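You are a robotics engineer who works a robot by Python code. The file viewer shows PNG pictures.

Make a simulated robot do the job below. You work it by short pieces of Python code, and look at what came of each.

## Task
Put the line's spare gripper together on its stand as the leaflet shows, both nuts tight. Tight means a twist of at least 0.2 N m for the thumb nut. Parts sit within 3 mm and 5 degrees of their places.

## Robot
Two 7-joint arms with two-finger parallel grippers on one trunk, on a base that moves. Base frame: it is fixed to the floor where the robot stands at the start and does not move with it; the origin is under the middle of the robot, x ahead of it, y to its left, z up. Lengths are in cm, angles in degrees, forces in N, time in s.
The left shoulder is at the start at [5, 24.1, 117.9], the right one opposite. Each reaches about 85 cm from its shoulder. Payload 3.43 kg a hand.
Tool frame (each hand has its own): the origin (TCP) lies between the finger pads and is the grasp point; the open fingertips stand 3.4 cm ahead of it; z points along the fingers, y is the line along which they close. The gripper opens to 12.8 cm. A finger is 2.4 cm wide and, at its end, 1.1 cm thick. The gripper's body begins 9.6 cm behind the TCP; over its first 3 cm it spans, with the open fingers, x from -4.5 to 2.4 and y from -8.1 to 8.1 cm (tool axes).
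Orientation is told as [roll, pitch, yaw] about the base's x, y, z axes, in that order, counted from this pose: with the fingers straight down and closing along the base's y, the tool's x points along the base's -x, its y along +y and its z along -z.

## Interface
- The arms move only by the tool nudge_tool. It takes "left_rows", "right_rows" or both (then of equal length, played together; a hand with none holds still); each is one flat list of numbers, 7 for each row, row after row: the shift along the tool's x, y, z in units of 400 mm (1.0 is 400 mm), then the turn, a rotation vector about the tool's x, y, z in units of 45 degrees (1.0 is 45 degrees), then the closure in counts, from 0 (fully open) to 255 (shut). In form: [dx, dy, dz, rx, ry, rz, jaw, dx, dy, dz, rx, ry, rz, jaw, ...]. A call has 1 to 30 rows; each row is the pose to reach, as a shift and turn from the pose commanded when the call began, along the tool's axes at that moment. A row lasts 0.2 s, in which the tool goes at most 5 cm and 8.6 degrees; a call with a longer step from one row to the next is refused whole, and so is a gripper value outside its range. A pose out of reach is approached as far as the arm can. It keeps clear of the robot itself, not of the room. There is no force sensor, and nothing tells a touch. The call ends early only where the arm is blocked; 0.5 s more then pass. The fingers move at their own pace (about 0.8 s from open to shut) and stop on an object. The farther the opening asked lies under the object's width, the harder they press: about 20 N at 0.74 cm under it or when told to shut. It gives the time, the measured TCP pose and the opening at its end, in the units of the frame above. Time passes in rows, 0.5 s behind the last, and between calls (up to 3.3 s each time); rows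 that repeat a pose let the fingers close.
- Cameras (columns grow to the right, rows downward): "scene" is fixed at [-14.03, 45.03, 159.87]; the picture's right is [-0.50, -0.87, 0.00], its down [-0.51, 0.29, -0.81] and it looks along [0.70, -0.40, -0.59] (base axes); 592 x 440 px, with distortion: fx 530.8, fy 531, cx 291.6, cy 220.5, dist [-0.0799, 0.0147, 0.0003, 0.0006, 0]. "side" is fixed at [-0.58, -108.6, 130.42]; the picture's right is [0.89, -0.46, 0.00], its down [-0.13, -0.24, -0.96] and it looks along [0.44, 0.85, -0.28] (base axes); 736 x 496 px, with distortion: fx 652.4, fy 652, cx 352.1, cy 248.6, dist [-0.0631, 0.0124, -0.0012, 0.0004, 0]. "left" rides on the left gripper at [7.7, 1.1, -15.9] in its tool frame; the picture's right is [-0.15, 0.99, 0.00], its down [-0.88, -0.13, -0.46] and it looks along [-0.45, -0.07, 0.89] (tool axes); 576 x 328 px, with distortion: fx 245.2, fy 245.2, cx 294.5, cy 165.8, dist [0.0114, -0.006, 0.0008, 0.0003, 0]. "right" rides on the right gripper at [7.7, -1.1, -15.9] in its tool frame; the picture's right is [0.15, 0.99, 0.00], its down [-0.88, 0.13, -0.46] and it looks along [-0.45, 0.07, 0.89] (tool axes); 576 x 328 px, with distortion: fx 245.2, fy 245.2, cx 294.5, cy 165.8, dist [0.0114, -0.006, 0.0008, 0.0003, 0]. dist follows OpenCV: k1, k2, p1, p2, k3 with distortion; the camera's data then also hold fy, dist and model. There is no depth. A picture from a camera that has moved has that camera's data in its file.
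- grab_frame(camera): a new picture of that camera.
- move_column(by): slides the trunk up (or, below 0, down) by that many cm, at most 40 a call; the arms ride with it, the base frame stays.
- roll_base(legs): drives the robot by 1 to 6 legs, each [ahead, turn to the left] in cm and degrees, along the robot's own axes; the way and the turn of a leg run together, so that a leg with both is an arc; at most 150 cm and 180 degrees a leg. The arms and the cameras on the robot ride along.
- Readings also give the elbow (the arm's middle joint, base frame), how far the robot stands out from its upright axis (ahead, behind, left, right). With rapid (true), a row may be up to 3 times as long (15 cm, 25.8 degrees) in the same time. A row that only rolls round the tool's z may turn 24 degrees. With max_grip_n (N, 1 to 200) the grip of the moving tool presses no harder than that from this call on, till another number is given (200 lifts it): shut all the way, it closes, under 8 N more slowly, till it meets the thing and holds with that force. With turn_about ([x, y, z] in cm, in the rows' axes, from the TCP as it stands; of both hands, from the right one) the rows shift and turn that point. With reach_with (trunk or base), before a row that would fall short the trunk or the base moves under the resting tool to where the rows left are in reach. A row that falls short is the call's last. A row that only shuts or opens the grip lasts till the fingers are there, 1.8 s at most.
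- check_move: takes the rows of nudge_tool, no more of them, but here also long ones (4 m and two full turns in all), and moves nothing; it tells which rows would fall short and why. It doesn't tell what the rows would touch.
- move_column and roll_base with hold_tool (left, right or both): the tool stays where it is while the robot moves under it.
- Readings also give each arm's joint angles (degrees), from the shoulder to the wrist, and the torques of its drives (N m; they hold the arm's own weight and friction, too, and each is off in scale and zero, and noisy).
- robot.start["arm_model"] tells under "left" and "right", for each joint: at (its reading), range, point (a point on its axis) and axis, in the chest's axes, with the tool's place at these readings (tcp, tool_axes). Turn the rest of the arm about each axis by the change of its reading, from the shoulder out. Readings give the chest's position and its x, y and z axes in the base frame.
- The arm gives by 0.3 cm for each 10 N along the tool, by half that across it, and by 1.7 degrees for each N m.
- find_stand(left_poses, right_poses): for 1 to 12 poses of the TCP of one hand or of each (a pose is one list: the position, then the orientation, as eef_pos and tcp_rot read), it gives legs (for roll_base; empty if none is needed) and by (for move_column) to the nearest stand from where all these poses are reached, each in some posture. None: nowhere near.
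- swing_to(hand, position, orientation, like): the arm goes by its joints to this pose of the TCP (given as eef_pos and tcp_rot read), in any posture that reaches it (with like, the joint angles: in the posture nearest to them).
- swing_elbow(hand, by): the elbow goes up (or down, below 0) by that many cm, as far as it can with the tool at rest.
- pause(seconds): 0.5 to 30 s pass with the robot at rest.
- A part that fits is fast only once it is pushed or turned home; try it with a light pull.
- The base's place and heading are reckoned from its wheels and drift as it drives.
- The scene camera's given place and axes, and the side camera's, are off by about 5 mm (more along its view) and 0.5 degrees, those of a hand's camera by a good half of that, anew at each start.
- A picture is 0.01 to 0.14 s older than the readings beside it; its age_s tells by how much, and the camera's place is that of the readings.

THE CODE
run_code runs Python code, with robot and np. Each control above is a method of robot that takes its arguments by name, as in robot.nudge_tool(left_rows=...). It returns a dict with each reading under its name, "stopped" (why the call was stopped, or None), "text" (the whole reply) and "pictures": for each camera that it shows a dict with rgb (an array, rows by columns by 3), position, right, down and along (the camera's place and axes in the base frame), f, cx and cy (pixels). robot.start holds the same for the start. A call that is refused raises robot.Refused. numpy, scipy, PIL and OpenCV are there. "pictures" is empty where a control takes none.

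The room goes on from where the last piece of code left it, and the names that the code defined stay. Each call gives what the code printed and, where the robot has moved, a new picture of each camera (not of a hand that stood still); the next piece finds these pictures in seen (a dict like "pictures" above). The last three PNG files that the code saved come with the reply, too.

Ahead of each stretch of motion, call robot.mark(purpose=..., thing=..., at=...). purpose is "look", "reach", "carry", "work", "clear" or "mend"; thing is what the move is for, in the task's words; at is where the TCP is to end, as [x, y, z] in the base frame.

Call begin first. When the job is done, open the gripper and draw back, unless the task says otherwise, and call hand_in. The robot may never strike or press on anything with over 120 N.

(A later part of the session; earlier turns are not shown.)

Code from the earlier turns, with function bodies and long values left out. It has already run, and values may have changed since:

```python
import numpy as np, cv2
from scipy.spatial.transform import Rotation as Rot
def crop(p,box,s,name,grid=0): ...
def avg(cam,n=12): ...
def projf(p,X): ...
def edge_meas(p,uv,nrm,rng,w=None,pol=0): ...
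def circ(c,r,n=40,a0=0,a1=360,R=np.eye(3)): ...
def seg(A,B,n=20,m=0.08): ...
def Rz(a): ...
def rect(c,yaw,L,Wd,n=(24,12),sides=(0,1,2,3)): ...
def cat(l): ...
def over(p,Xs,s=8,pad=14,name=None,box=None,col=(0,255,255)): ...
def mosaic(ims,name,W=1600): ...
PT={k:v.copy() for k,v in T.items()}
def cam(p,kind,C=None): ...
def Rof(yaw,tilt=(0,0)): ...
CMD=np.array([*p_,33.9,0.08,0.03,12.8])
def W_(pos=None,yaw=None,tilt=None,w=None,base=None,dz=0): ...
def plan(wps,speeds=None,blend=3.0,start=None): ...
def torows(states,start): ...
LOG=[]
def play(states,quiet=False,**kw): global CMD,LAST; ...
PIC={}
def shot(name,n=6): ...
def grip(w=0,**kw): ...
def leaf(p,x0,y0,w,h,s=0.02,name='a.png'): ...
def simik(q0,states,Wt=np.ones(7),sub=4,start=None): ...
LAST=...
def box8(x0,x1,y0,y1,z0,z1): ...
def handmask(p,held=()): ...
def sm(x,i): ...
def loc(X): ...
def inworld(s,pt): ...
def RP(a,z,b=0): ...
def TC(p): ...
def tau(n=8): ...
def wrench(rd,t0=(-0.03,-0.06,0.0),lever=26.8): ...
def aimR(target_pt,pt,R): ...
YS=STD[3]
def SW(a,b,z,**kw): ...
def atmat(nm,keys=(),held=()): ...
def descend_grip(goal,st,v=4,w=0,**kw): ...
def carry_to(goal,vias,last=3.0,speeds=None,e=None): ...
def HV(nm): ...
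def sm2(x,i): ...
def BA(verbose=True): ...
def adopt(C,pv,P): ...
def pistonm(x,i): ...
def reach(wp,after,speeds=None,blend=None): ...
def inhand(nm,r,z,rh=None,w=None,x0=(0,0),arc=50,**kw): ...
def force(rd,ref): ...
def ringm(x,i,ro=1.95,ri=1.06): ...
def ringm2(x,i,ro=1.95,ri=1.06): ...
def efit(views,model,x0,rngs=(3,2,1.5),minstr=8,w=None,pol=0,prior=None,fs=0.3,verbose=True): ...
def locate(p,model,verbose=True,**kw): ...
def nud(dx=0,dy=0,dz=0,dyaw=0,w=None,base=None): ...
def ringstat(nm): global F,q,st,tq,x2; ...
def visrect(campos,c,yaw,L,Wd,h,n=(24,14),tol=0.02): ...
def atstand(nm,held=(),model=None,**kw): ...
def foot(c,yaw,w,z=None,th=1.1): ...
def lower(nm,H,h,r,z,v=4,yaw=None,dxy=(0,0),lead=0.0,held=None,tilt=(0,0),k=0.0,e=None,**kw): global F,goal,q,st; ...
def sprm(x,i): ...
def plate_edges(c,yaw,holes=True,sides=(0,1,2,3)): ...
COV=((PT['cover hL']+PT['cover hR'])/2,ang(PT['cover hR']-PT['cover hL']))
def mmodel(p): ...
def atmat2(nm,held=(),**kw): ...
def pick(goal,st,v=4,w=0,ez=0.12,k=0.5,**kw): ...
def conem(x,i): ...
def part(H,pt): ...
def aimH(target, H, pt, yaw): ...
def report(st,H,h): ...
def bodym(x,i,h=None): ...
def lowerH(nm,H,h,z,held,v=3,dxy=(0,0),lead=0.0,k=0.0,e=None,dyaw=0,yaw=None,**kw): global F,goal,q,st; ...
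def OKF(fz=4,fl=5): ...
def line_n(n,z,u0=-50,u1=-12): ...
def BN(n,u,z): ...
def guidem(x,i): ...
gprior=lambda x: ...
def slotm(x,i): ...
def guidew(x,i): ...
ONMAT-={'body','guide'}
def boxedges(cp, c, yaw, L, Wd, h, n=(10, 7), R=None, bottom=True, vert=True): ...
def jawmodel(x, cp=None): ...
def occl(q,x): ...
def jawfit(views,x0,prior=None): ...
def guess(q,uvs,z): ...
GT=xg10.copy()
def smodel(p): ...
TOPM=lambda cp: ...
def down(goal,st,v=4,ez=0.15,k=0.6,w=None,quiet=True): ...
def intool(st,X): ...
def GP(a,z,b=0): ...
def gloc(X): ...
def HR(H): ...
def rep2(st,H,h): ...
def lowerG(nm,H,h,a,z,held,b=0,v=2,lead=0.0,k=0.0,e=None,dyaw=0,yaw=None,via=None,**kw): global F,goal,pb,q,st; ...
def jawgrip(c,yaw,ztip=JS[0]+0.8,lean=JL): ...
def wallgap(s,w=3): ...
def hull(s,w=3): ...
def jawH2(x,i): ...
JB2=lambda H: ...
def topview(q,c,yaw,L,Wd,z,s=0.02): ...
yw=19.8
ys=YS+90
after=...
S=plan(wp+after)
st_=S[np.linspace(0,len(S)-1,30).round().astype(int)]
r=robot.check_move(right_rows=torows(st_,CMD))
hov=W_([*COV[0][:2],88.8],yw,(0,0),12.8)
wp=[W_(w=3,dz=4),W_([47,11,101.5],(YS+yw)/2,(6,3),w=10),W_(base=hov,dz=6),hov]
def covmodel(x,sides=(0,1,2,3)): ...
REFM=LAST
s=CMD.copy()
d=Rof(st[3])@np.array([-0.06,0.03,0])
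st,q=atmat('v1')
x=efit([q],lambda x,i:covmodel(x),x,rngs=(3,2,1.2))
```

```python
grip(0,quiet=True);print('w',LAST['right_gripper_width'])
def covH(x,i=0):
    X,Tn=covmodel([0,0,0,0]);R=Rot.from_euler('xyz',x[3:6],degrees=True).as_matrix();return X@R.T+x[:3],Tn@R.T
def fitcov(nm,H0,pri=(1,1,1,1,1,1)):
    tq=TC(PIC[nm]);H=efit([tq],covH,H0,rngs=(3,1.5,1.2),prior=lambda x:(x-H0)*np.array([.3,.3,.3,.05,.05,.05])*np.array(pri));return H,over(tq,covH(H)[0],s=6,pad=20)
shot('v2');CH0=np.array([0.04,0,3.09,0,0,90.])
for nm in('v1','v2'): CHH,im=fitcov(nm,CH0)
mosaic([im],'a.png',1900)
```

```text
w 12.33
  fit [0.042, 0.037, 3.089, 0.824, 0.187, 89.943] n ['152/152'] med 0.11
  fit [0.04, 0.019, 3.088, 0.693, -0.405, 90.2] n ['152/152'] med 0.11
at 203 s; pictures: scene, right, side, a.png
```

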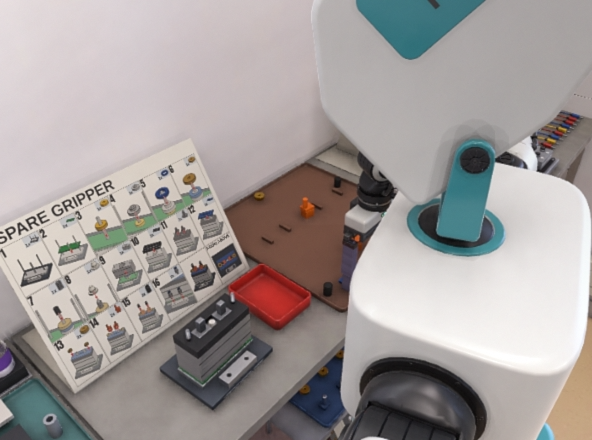

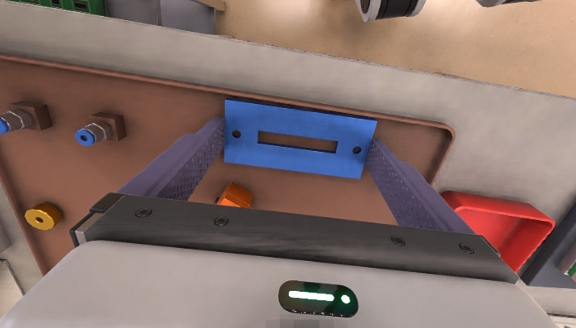

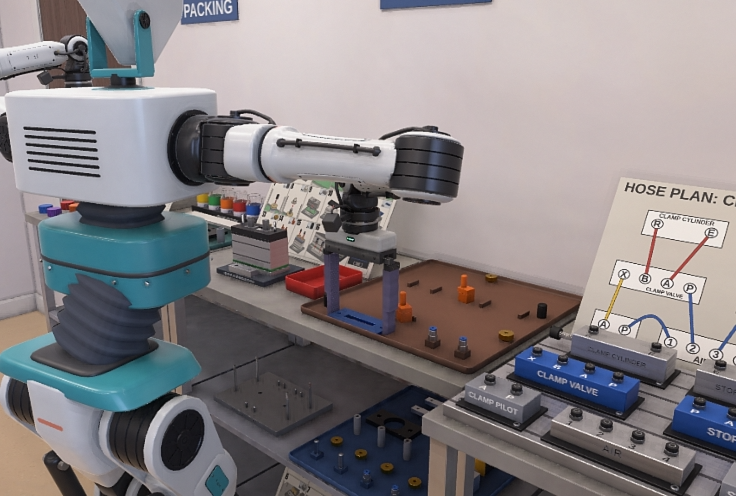

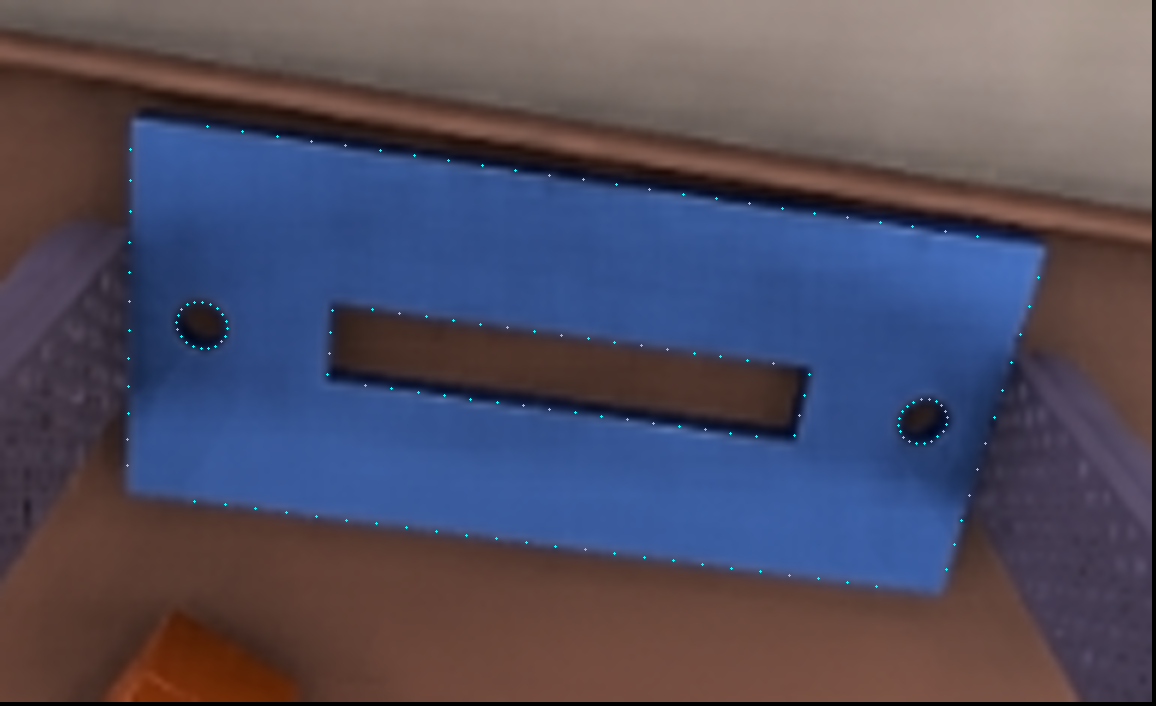

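```python
CHH=np.array([0.04,0.015,3.09,0,0,90.15]);CB=lambda H:[np.array([part(H,p) for p in box8(-6.2,6.2,-2.8,2.8,0,.5)])]
goal=aimH(RP(0,11.4),CHH,[0,0,.5],YS);print(goal)
robot.mark(purpose='carry',thing='blue cover plate',at=[float(v) for v in aimH(RP(0,8.25),CHH,[0,0,.5],YS)[:3]])
ok=carry_to(goal,[W_(dz=7),W_([48.5,5,103.5])],last=2.2)
REF=LAST;ONMAT.discard('cover')
st,q=atstand('v3',CB(CHH),minstr=4);print(st-CMD[:6]);
H1,im=fitcov('v3',CHH);report(st,H1,.5)
X=smodel(PIC['v3'])[0]
mosaic([im,over(q,X,s=5,pad=20)],'a.png',1900)
```

```text
[ 45.35  25.21 101.18  22.74   0.     0.  ]
t=206.3 rows=15 cmd [ 45.28  25.23 101.1   22.74   0.     0.     0.  ] err [ 0.22 -0.03  0.09 -0.22 -0.23 -0.05] w 12.33 q [99.9, 15.0, -88.4, 96.0, -80.2, 93.3, -87.2] tau [20.56, 1.38, 5.35, -0.55, -0.08, -0.05, 0.01]
  locate d [-0.14  0.02 -0.05  0.04 -0.04 -0.04] n 112
[ 0.09 -0.    0.05 -0.26 -0.19 -0.09]
  fit [0.02, 0.022, 3.099, 0.679, -0.389, 90.208] n ['147/152'] med 0.12
   holes [array([ 0.  ,  0.07, 11.3 ]), array([ 0.  ,  0.01, 11.41])] lean deg [-0.6   0.67]
at 206 s; pictures: scene, right, side, a.png
```

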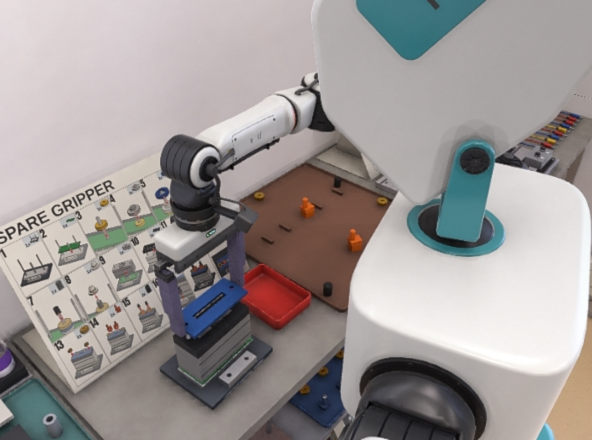

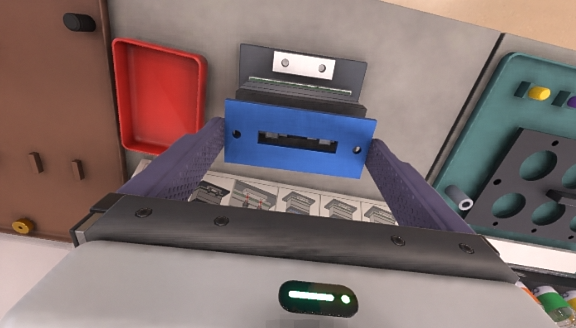

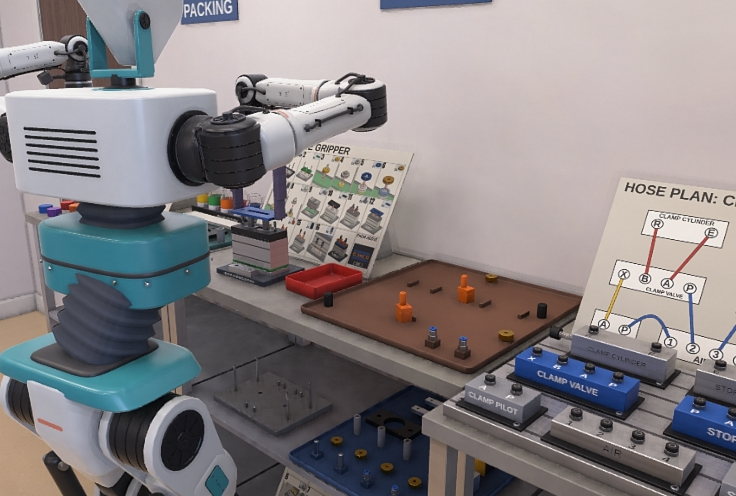

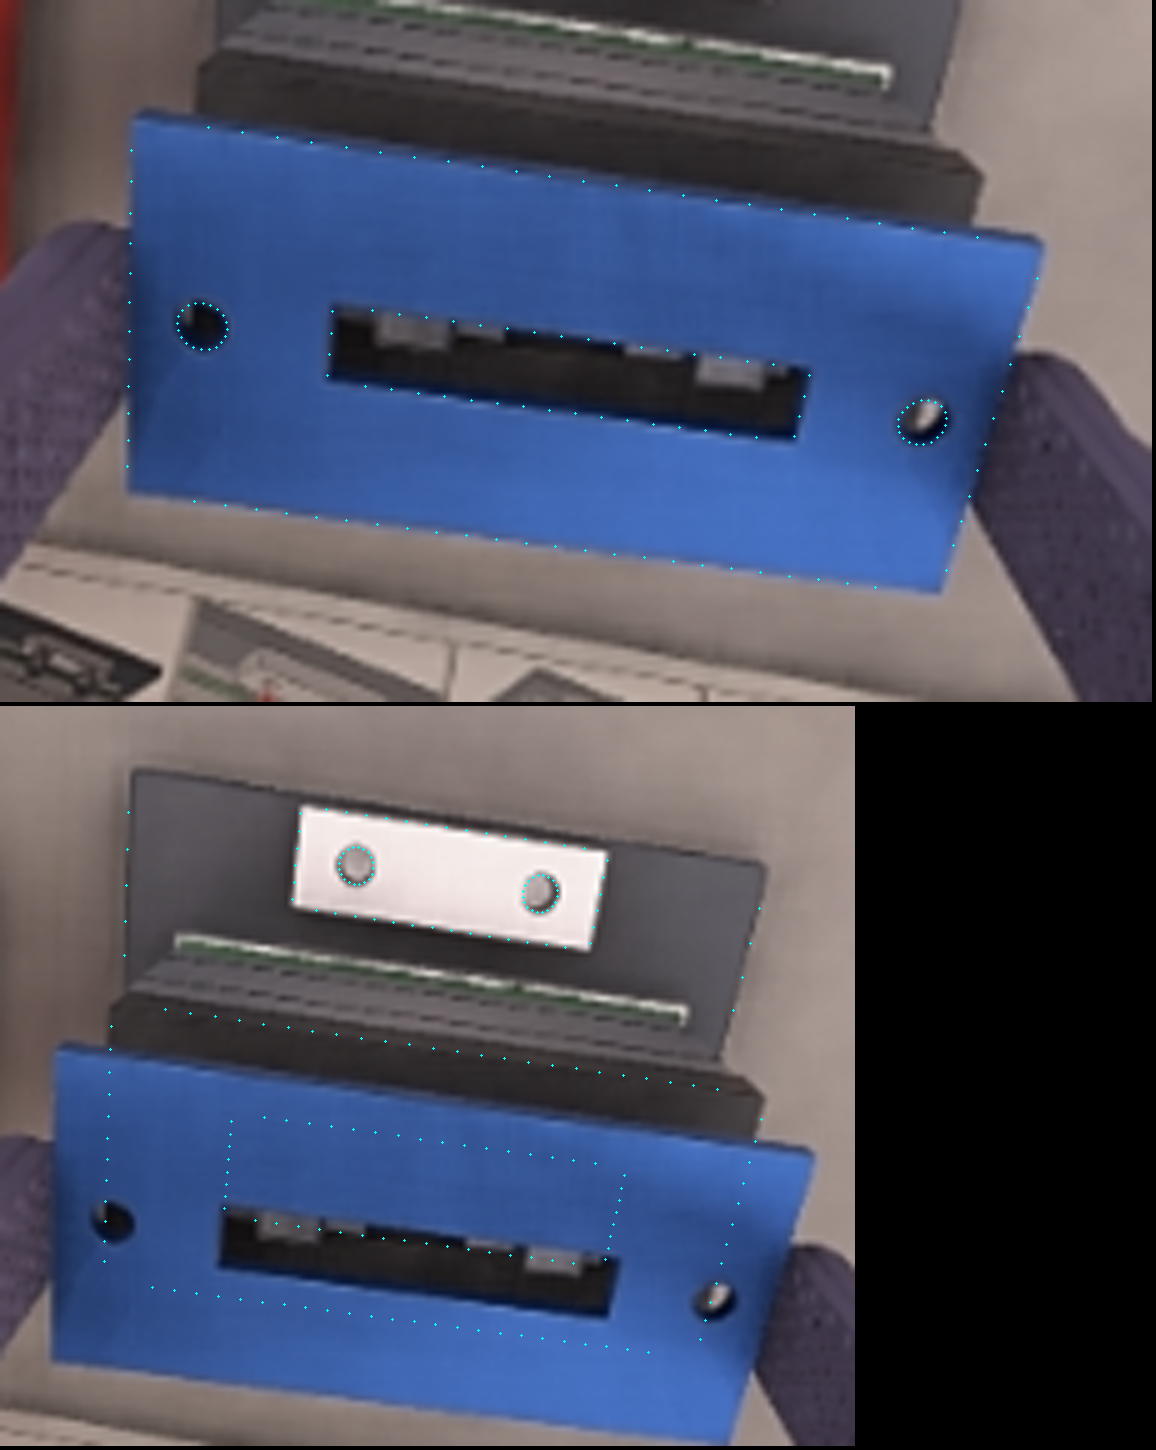

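```python
CHH=np.array([0.02,0.02,3.1,0,-0.2,90.2])
lowerH('v4',CHH,.5,10.72,CB(CHH),v=2,k=0.8)
H1,im=fitcov('v4',CHH);report(st,H1,.5)
tips=[circ(RP(s*5.19,10.5),.15,10)[0] for s in(1,-1)]+[rect(GP(s*2.4,10.53),GT[3],1.02,.82,(5,4))[0] for s in(1,-1)]
mosaic([over(q,tips,s=11,pad=16)],'a.png',1900)
```

```text
v4 t 207.3 true err [ 0.12 -0.02  0.07 -0.01 -0.37  0.07] F [ 0.38 -0.07  0.67] Mz 0.04
   holes [array([ 0.03, -0.  , 10.72]), array([ 0.03,  0.03, 10.75])] lean deg [-0.15  0.22]
  fit [0.02, 0.023, 3.103, 0.653, -0.388, 90.233] n ['147/152'] med 0.19
   holes [array([ 0.03, -0.  , 10.7 ]), array([ 0.03,  0.03, 10.76])] lean deg [-0.34  0.87]
at 207 s; pictures: scene, right, side, a.png
```

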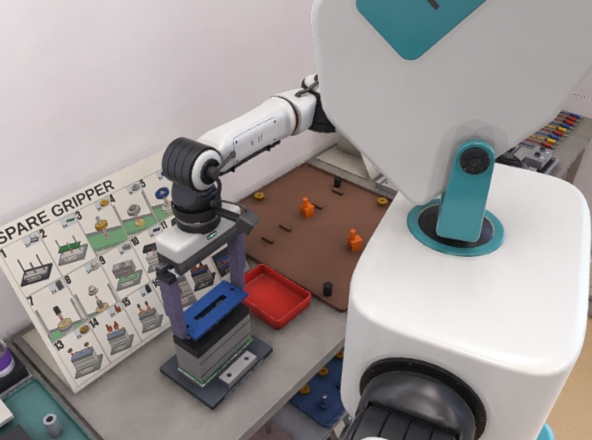

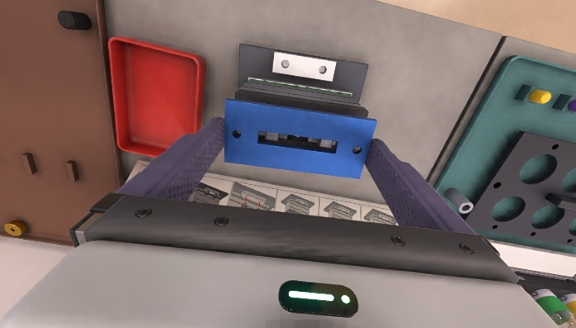

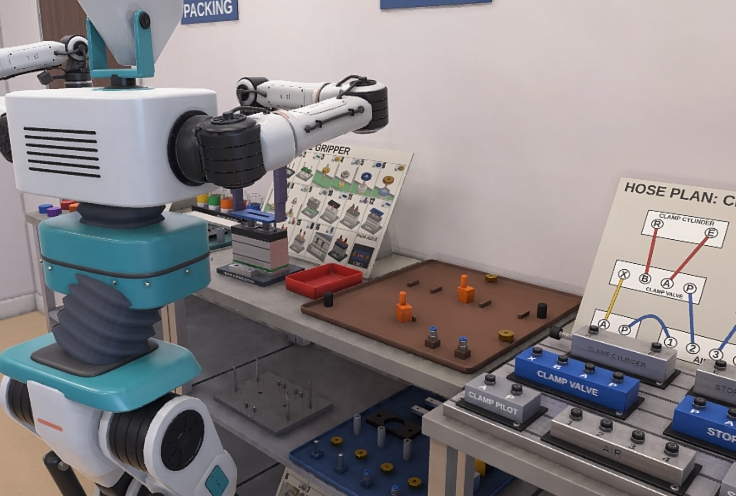

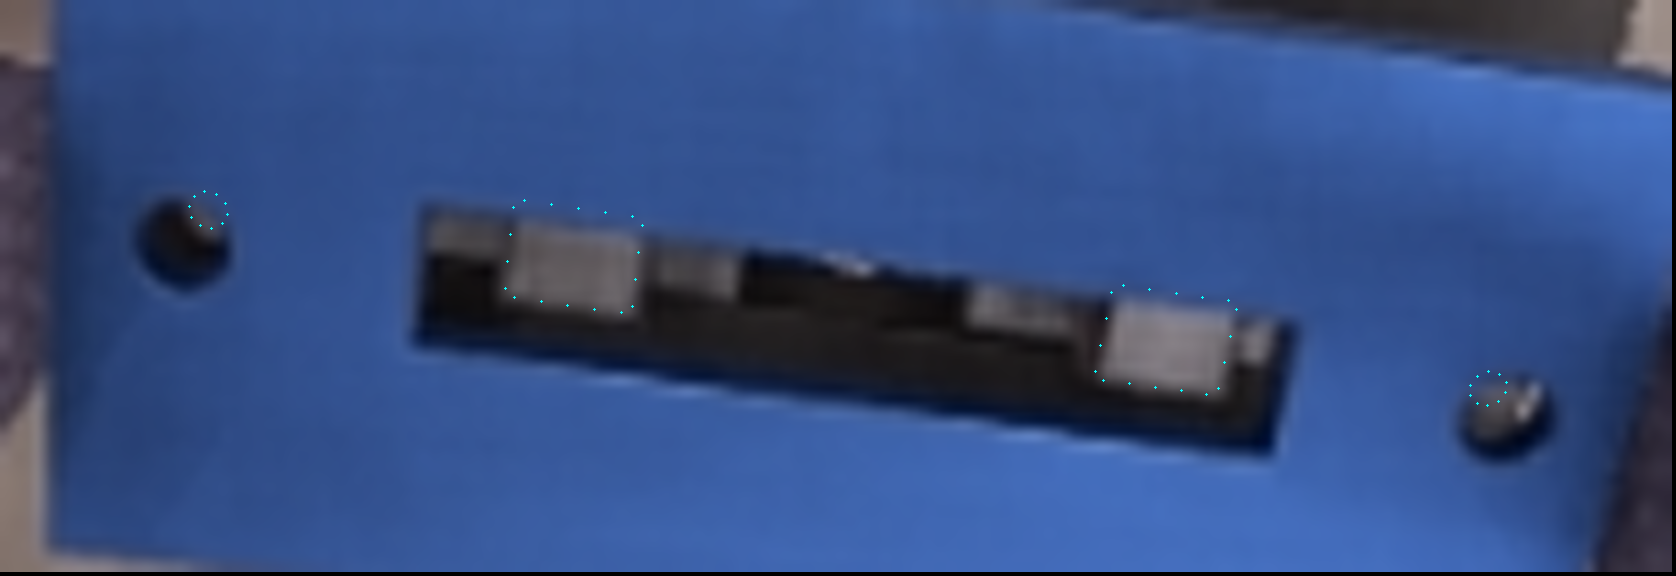

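```python
lowerH('v5',CHH,.5,9.75,CB(CHH),v=2,k=1.0)
H1,im=fitcov('v5',CHH)
if OKF() and abs(H1[2]-CHH[2])<0.06:
    lowerH('v6',CHH,.5,8.17,CB(CHH),v=2.5,k=0.8)
    H1,im2=fitcov('v6',CHH);report(st,H1,.5);mosaic([im,im2],'a.png',1900)
else: mosaic([im],'a.png',1900)
```

```text
v5 t 208.6 true err [ 0.08 -0.05  0.05 -0.27 -0.12 -0.13] F [ 0.3  -0.    0.85] Mz 0.08
   holes [array([ 0.  , -0.01,  9.75]), array([ 0.  , -0.06,  9.72])] lean deg [ 0.16 -0.29]
  fit [0.015, 0.021, 3.099, 0.833, -0.255, 90.164] n ['148/152'] med 0.21
v6 t 210.0 true err [ 0.08  0.03  0.2   0.   -0.41 -0.15] F [-0.08  0.05  3.01] Mz 0.09
   holes [array([-0.05,  0.  ,  8.29]), array([-0.05,  0.04,  8.34])] lean deg [-0.31  0.08]
  fit [0.019, -0.004, 3.106, 0.583, 0.093, 90.025] n ['129/152'] med 0.2
   holes [array([-0.03, -0.02,  8.31]), array([-0.03,  0.05,  8.31])] lean deg [-0.02  0.66]
at 210 s; pictures: scene, right, side, a.png
```

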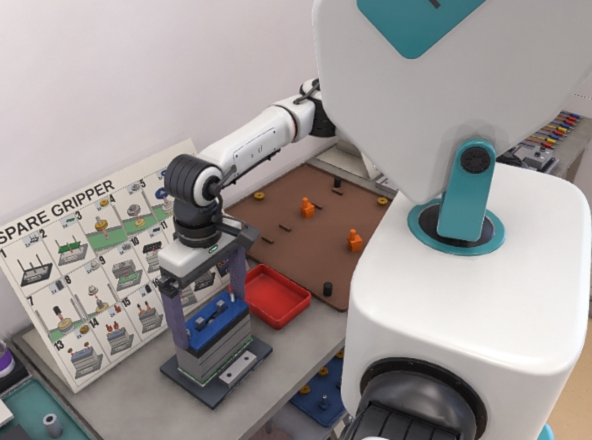

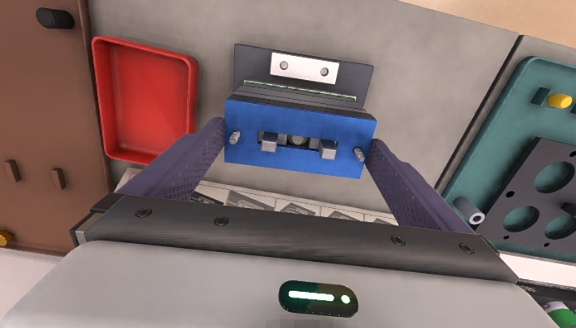

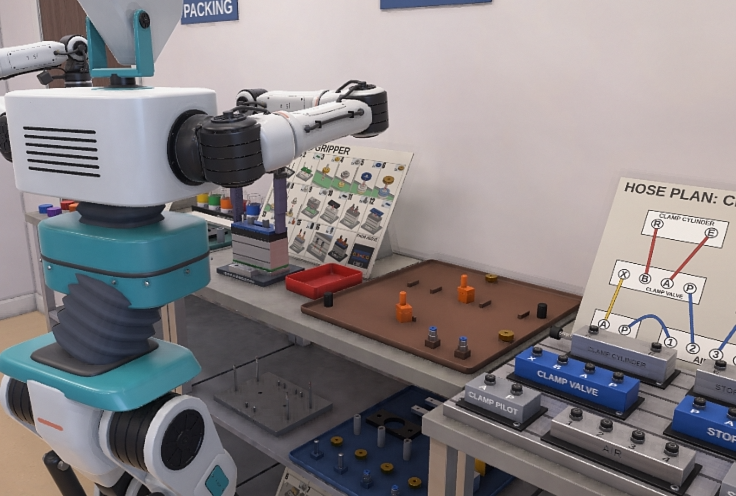

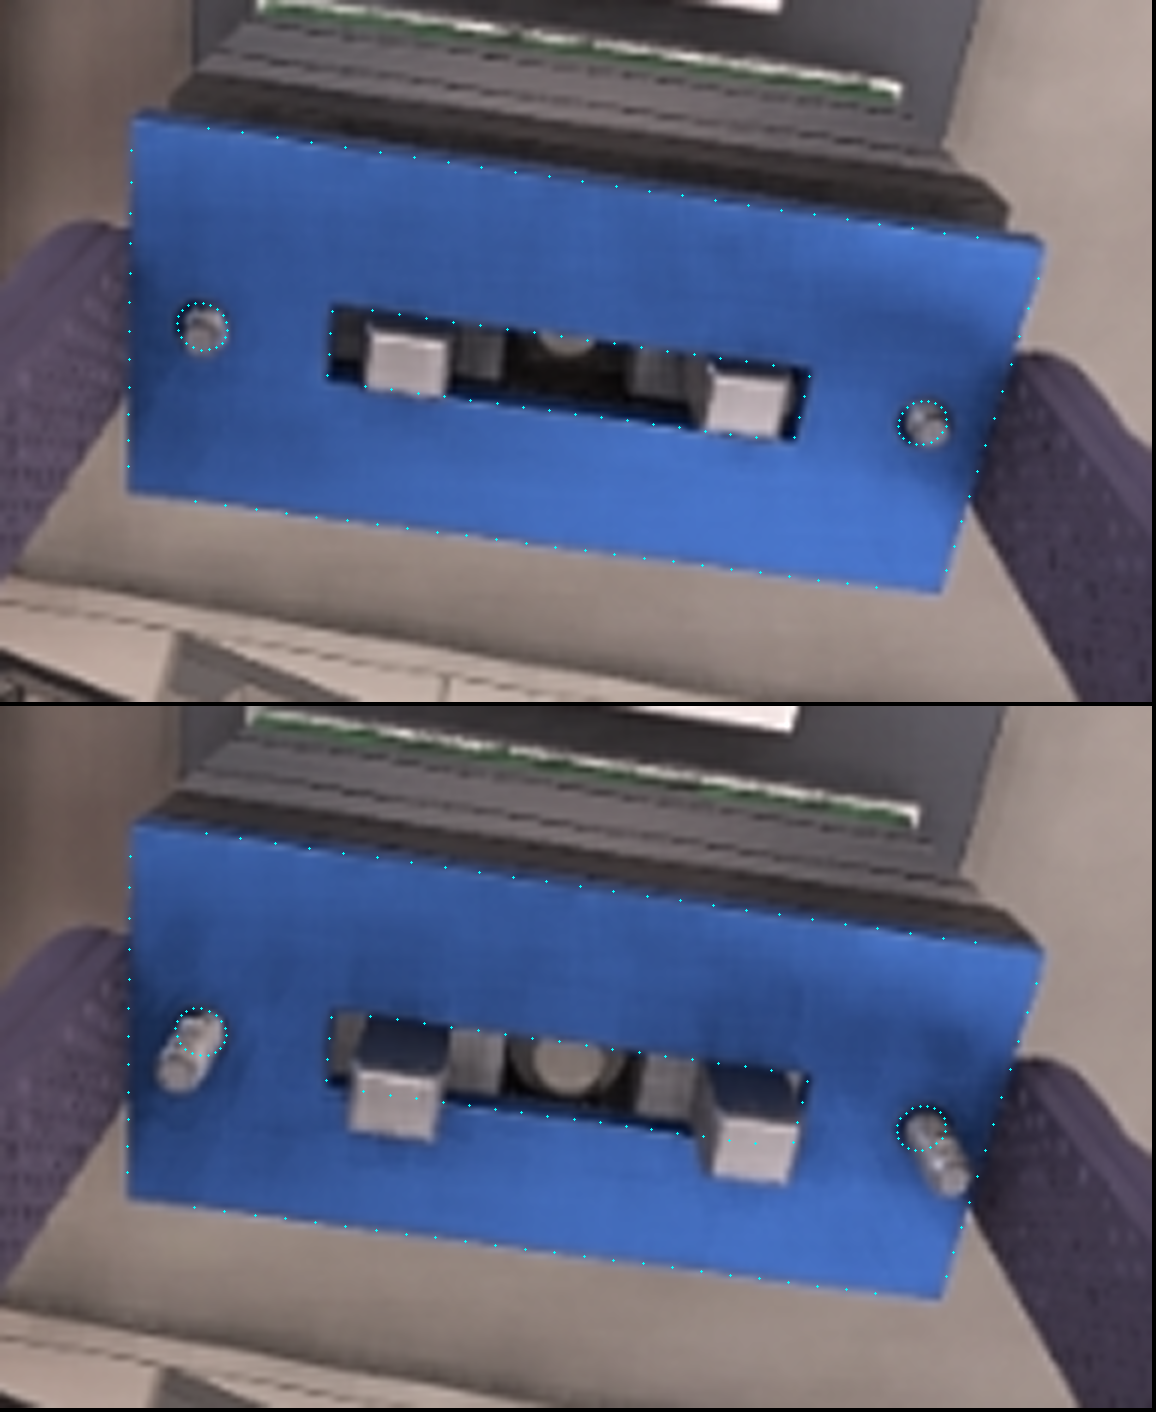

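```python
def panel(nm,x0,y0,w,h,s=0.0125):
    return leaf(PIC[nm],x0,y0,w,h,s=s,name=None)
a=leaf(PIC['j13'],-2,14,52,17,s=0.03,name='a.png')
SD=cam(avg('side',12),'SD');SC=cam(avg('scene',12),'SC')
P=[RP(s*5.19,z) for s in(1,-1) for z in(8.8,10.5)]
mosaic([over(SD,P,s=14,pad=10),over(SC,P,s=12,pad=12)],'b.png',1900)
q6=HV('v6');mosaic([crop(q6,(222,120,252,152),22,None),crop(q6,(345,138,375,170),22,None)],'c.png',1900)
```

```text
at 210 s; pictures: a.png, b.png, c.png
```

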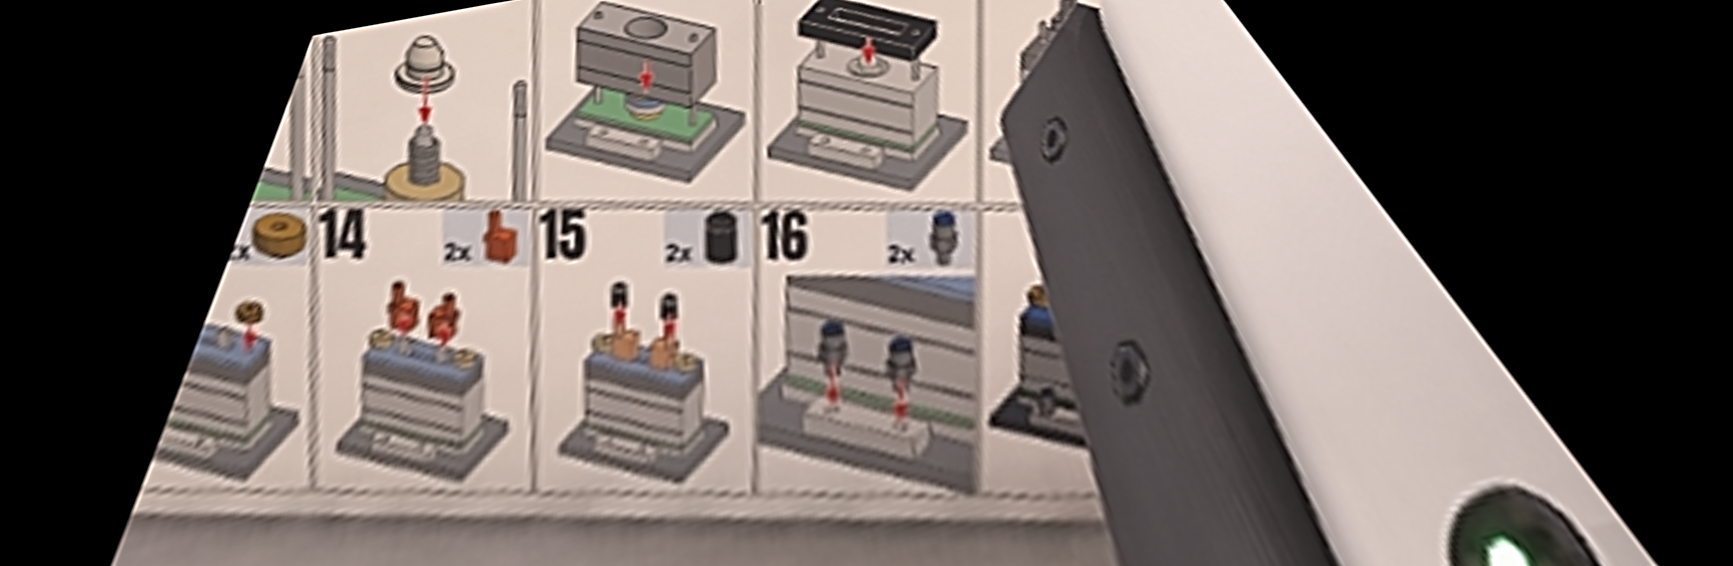

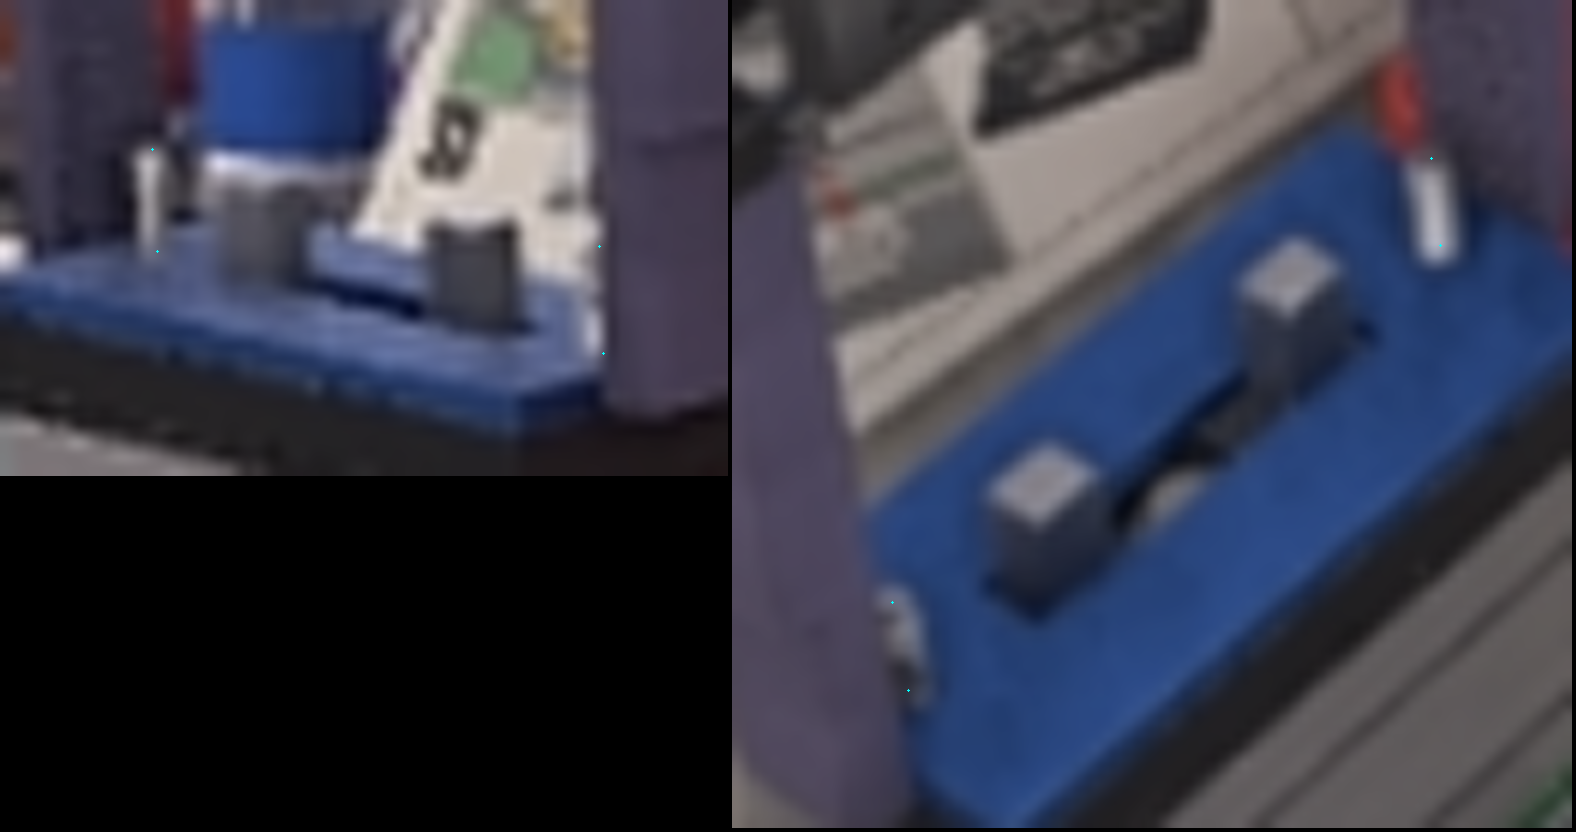

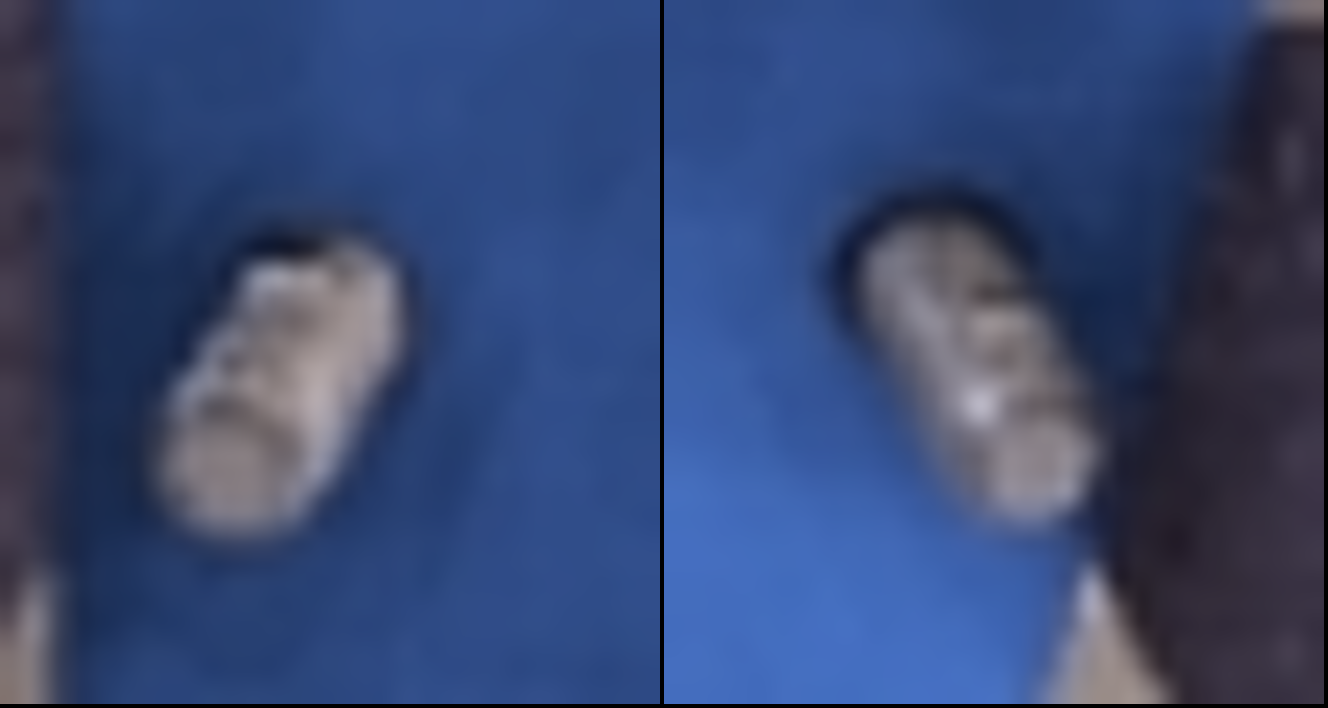

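```python
print(PT['nut1'],PT['nut2'])
ims=[topview(HV('j0'),PT['nut2'],-71.15,9,9,85.54),topview(HV('j0'),PT['nut2'],-71.15,9,9,85.0),topview(HV('o0'),PT['nut2'],-71.15,9,9,85.0),topview(HV('v0'),PT['nut2'],-71.15,9,9,85.0),
topview(HV('j7'),PT['nut1'],-71.15,9,9,85.54),topview(HV('j8'),PT['nut1'],-71.15,9,9,85.54),topview(HV('j8'),PT['nut1'],-71.15,9,9,85.0)]
mosaic(ims,'a.png',1900)
mosaic([over(HV(n),circ(PT[k],1.2,12)[0],s=14,pad=8) for n,k in(('j0','nut2'),('v1','nut2'),('j8','nut1'),('j0','nut1'))],'b.png',1900)
```

```text
[86.68 -4.54 85.56] [ 69.35 -29.8   85.54]
at 210 s; pictures: a.png, b.png
```

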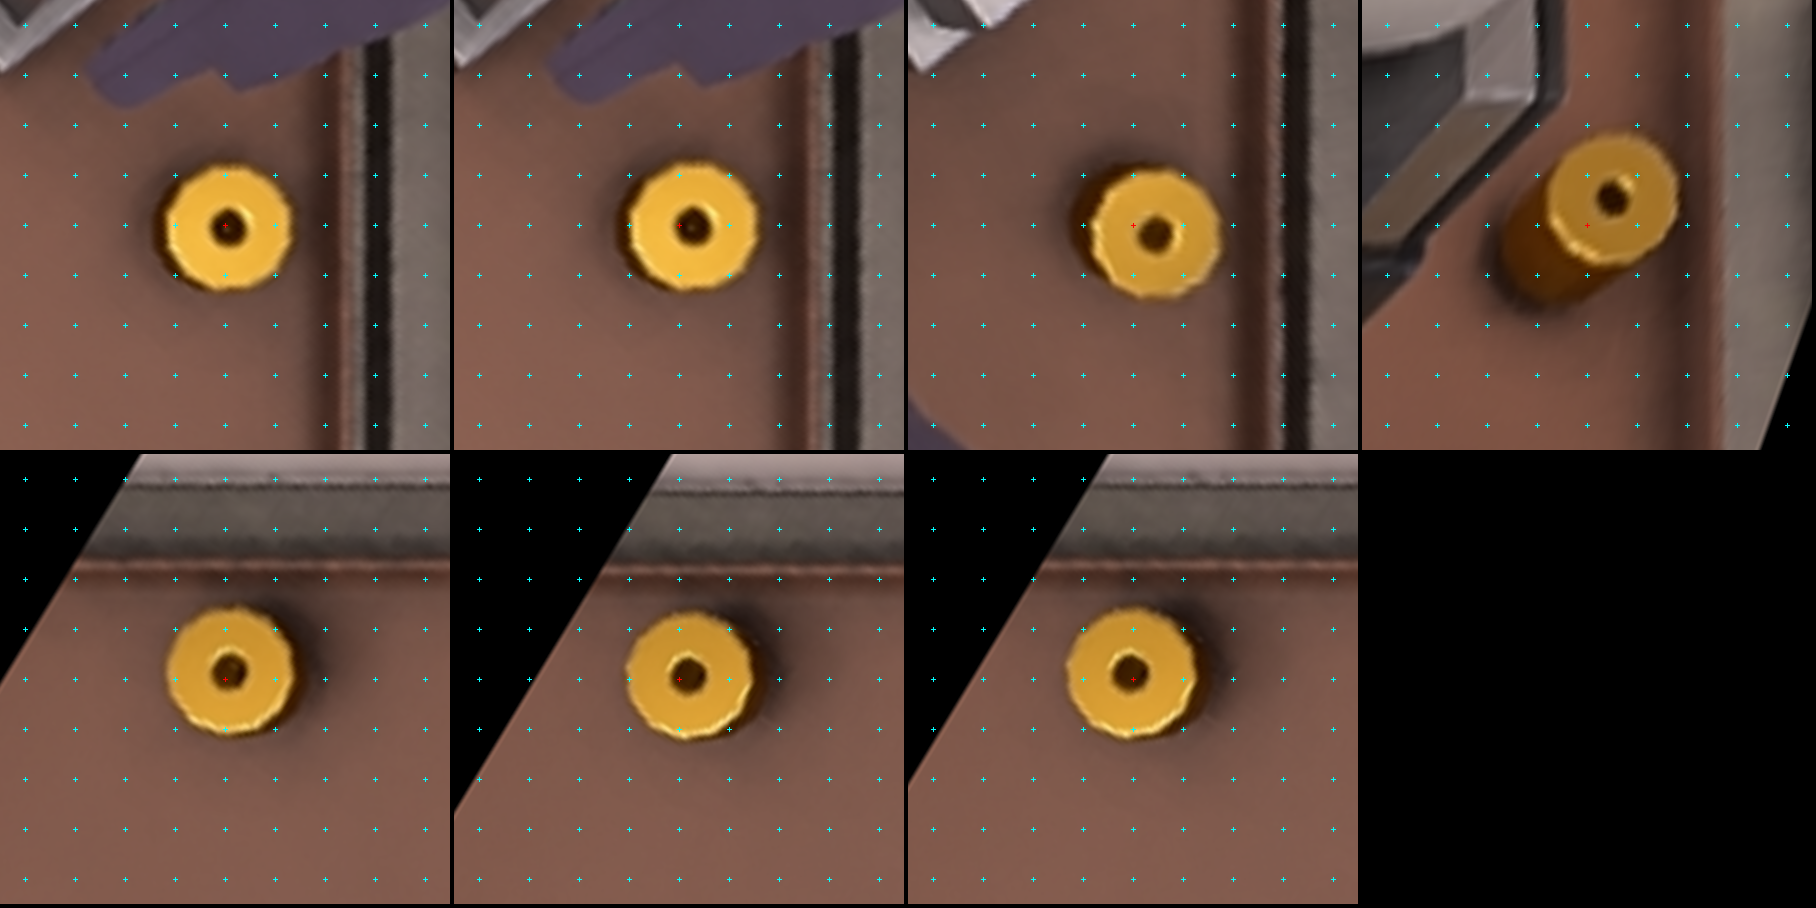

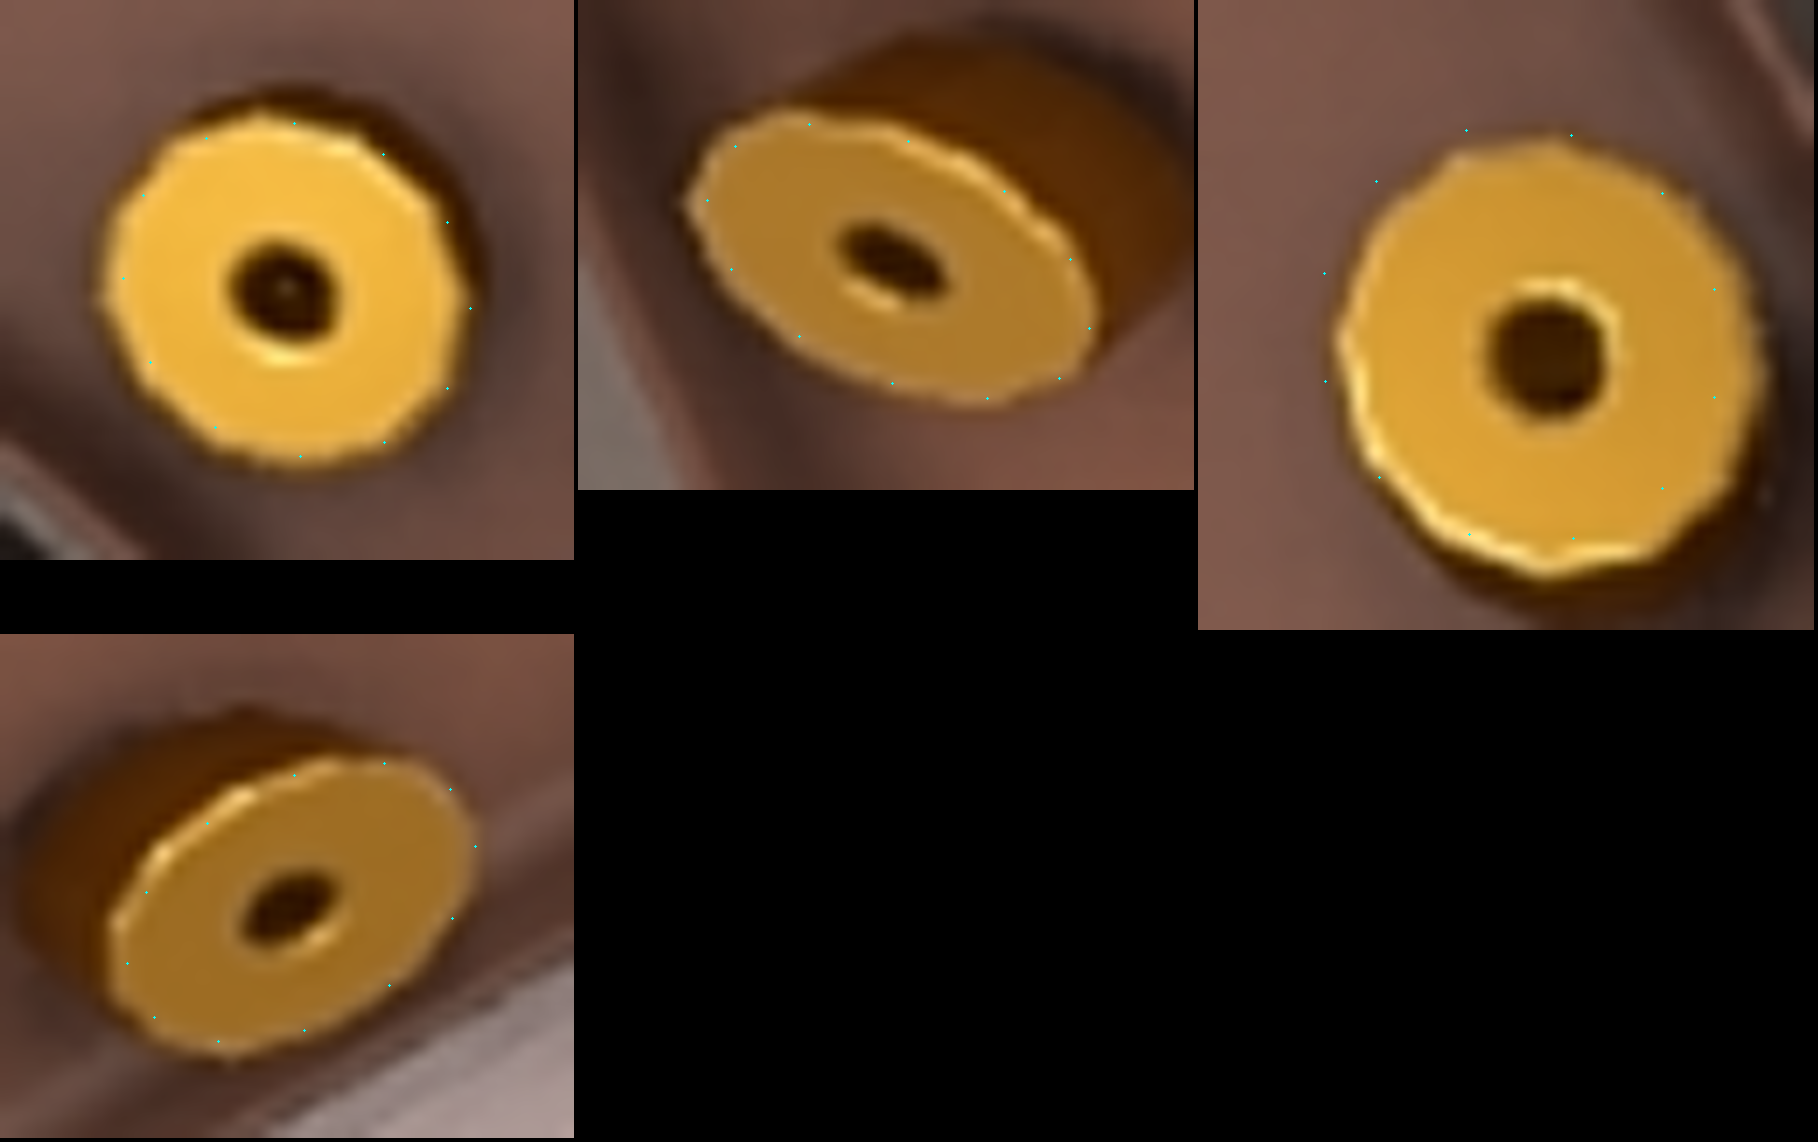

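```python
def poly(c,R,ph,n=12,k=3,Rm=np.eye(3)):
    a=np.radians(ph+180/n+np.arange(n+1)*360/n);P=np.stack([R*np.cos(a),R*np.sin(a),0*a],1)@Rm.T+c
    return cat([seg(P[i],P[i+1],k,0.15) for i in range(n)])
def nutfit(q,c,z=85.54,Rn=None):
    x=efit([q],lambda x,i:cat([circ([x[0],x[1],z],x[2],36),circ([x[0],x[1],z],.36,16)]),[c[0],c[1],1.27],rngs=(3,1.5),verbose=False)
    X,Tn=circ([x[0],x[1],z],x[2],144);uv=projf(q,X);tt=projf(q,X+.01*Tn)-uv;tt/=np.linalg.norm(tt,axis=1)[:,None];nr=np.stack([tt[:,1],-tt[:,0]],1)
    o,s,ok=edge_meas(q,uv,nr,1.5,None,0);out=np.sign(((uv-projf(q,[x[0],x[1],z]))*nr).sum(1));o=o*out
    if q.get('mask') is not None: ok&=~q['mask'][uv[:,1].round().astype(int),uv[:,0].round().astype(int)]
    a=np.radians(np.arange(144)*2.5);Z=(np.clip(o,-.5,.5)*ok*np.exp(12j*a)).sum()/ok.sum()
    return x,(np.degrees(np.angle(Z))/12+15)%30,abs(Z)
for n,k in(('j0','nut2'),('o0','nut2'),('v1','nut2'),('j8','nut1'),('j7','nut1'),('j0','nut1')): print(n,k,nutfit(HV(n),PT[k]))
```

```text
j0 nut2 (array([ 69.31, -29.89,   1.22]), np.float64(20.51716859275026), np.float64(0.0871215768850629))
o0 nut2 (array([ 69.33, -29.98,   1.24]), np.float64(20.413981563982123), np.float64(0.09007436955450608))
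v1 nut2 (array([ 69.33, -29.83,   1.28]), np.float64(18.195195596103257), np.float64(0.06012739596190796))
j8 nut1 (array([86.82, -4.69,  1.24]), np.float64(27.082968053438364), np.float64(0.09972039634476053))
j7 nut1 (array([86.86, -4.57,  1.24]), np.float64(26.205665776059412), np.float64(0.07224200691495572))
j0 nut1 (array([86.7 , -4.59,  1.27]), np.float64(28.028349312159158), np.float64(0.04693771863560135))
at 210 s; pictures: none, as the robot has not moved
```

```python
robot.mark(purpose='clear',thing='blue cover plate',at=[float(v) for v in CMD[:3]+[0,0,0.15]])
play([W_(w=12.8,dz=0.12)],quiet=True);print(LAST['right_gripper_width'])
p=shot('v7');p['mask']=handmask(p,[]);
STACKZ=8.8
H1,im=fitcov('v7',CHH)
st,q=atstand('v7',CB(CHH),minstr=4);report(st,H1,0)
CT=np.array([*inworld(st,H1[:3]),st[3]-H1[5]]);print('cover top',loc(CT[:3]),CT[3]-YS)
robot.mark(purpose='reach',thing='first thumb nut',at=[69.33,-29.88,88.3])
hov=W_([69.33,-29.88,89.7],-69.6,(0,0),3.8)
wp=[W_(dz=4.2),W_([52,8,102],0,(0,0),w=10),W_([68,-27,96],-65,(0,0),w=3.8),hov]
after=[W_(base=hov,dz=-1.5),W_(base=hov,dz=6),W_([53,5,102],-40,(0,0)),W_([*RP(5.19,0)[:2],103],-26,(0,0)),W_([*RP(5.19,0)[:2],99],-26,(0,0))]
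print(reach(wp,after))
st,q=atmat('n0');print(st-CMD[:6]);q['mask']=PIC['n0']['mask']
x,ph,amp=nutfit(q,[69.33,-29.88]);print(x,ph,amp,intool(st,[x[0],x[1],85.54]))
mosaic([over(q,poly([x[0],x[1],85.54],1.25,ph)[0],s=14,pad=20)],'a.png',1900)
```

```text
12.77
  fit [-0.091, -0.03, 3.103, 0.371, 0.248, 90.077] n ['136/152'] med 0.2
  locate d [ 0.04 -0.01  0.05  0.01 -0.02  0.01] n 89
   holes [array([ 0.02, -0.02,  8.82]), array([0.02, 0.04, 8.78])] lean deg [0.2  0.42]
cover top [0.06 0.04 8.8 ] 0.3090042478386863
t=215.3 rows=20 cmd [ 69.33 -29.88  89.7  -69.6    0.     0.     3.8 ] err [-0.13 -0.06  0.1  -0.31 -0.02  0.08] w 3.8 q [92.8, 101.0, -99.7, 94.5, -91.1, 83.2, -82.6] tau [5.81, -1.4, 5.23, 0.36, -0.06, 0.0, 0.07]
True
[-0.13 -0.06  0.1  -0.31 -0.02  0.08]
[ 69.31 -29.88   1.22] 20.169454997121687 0.06971581120162039 [0.02 0.13 4.26]
at 215 s; pictures: scene, right, side, a.png
```

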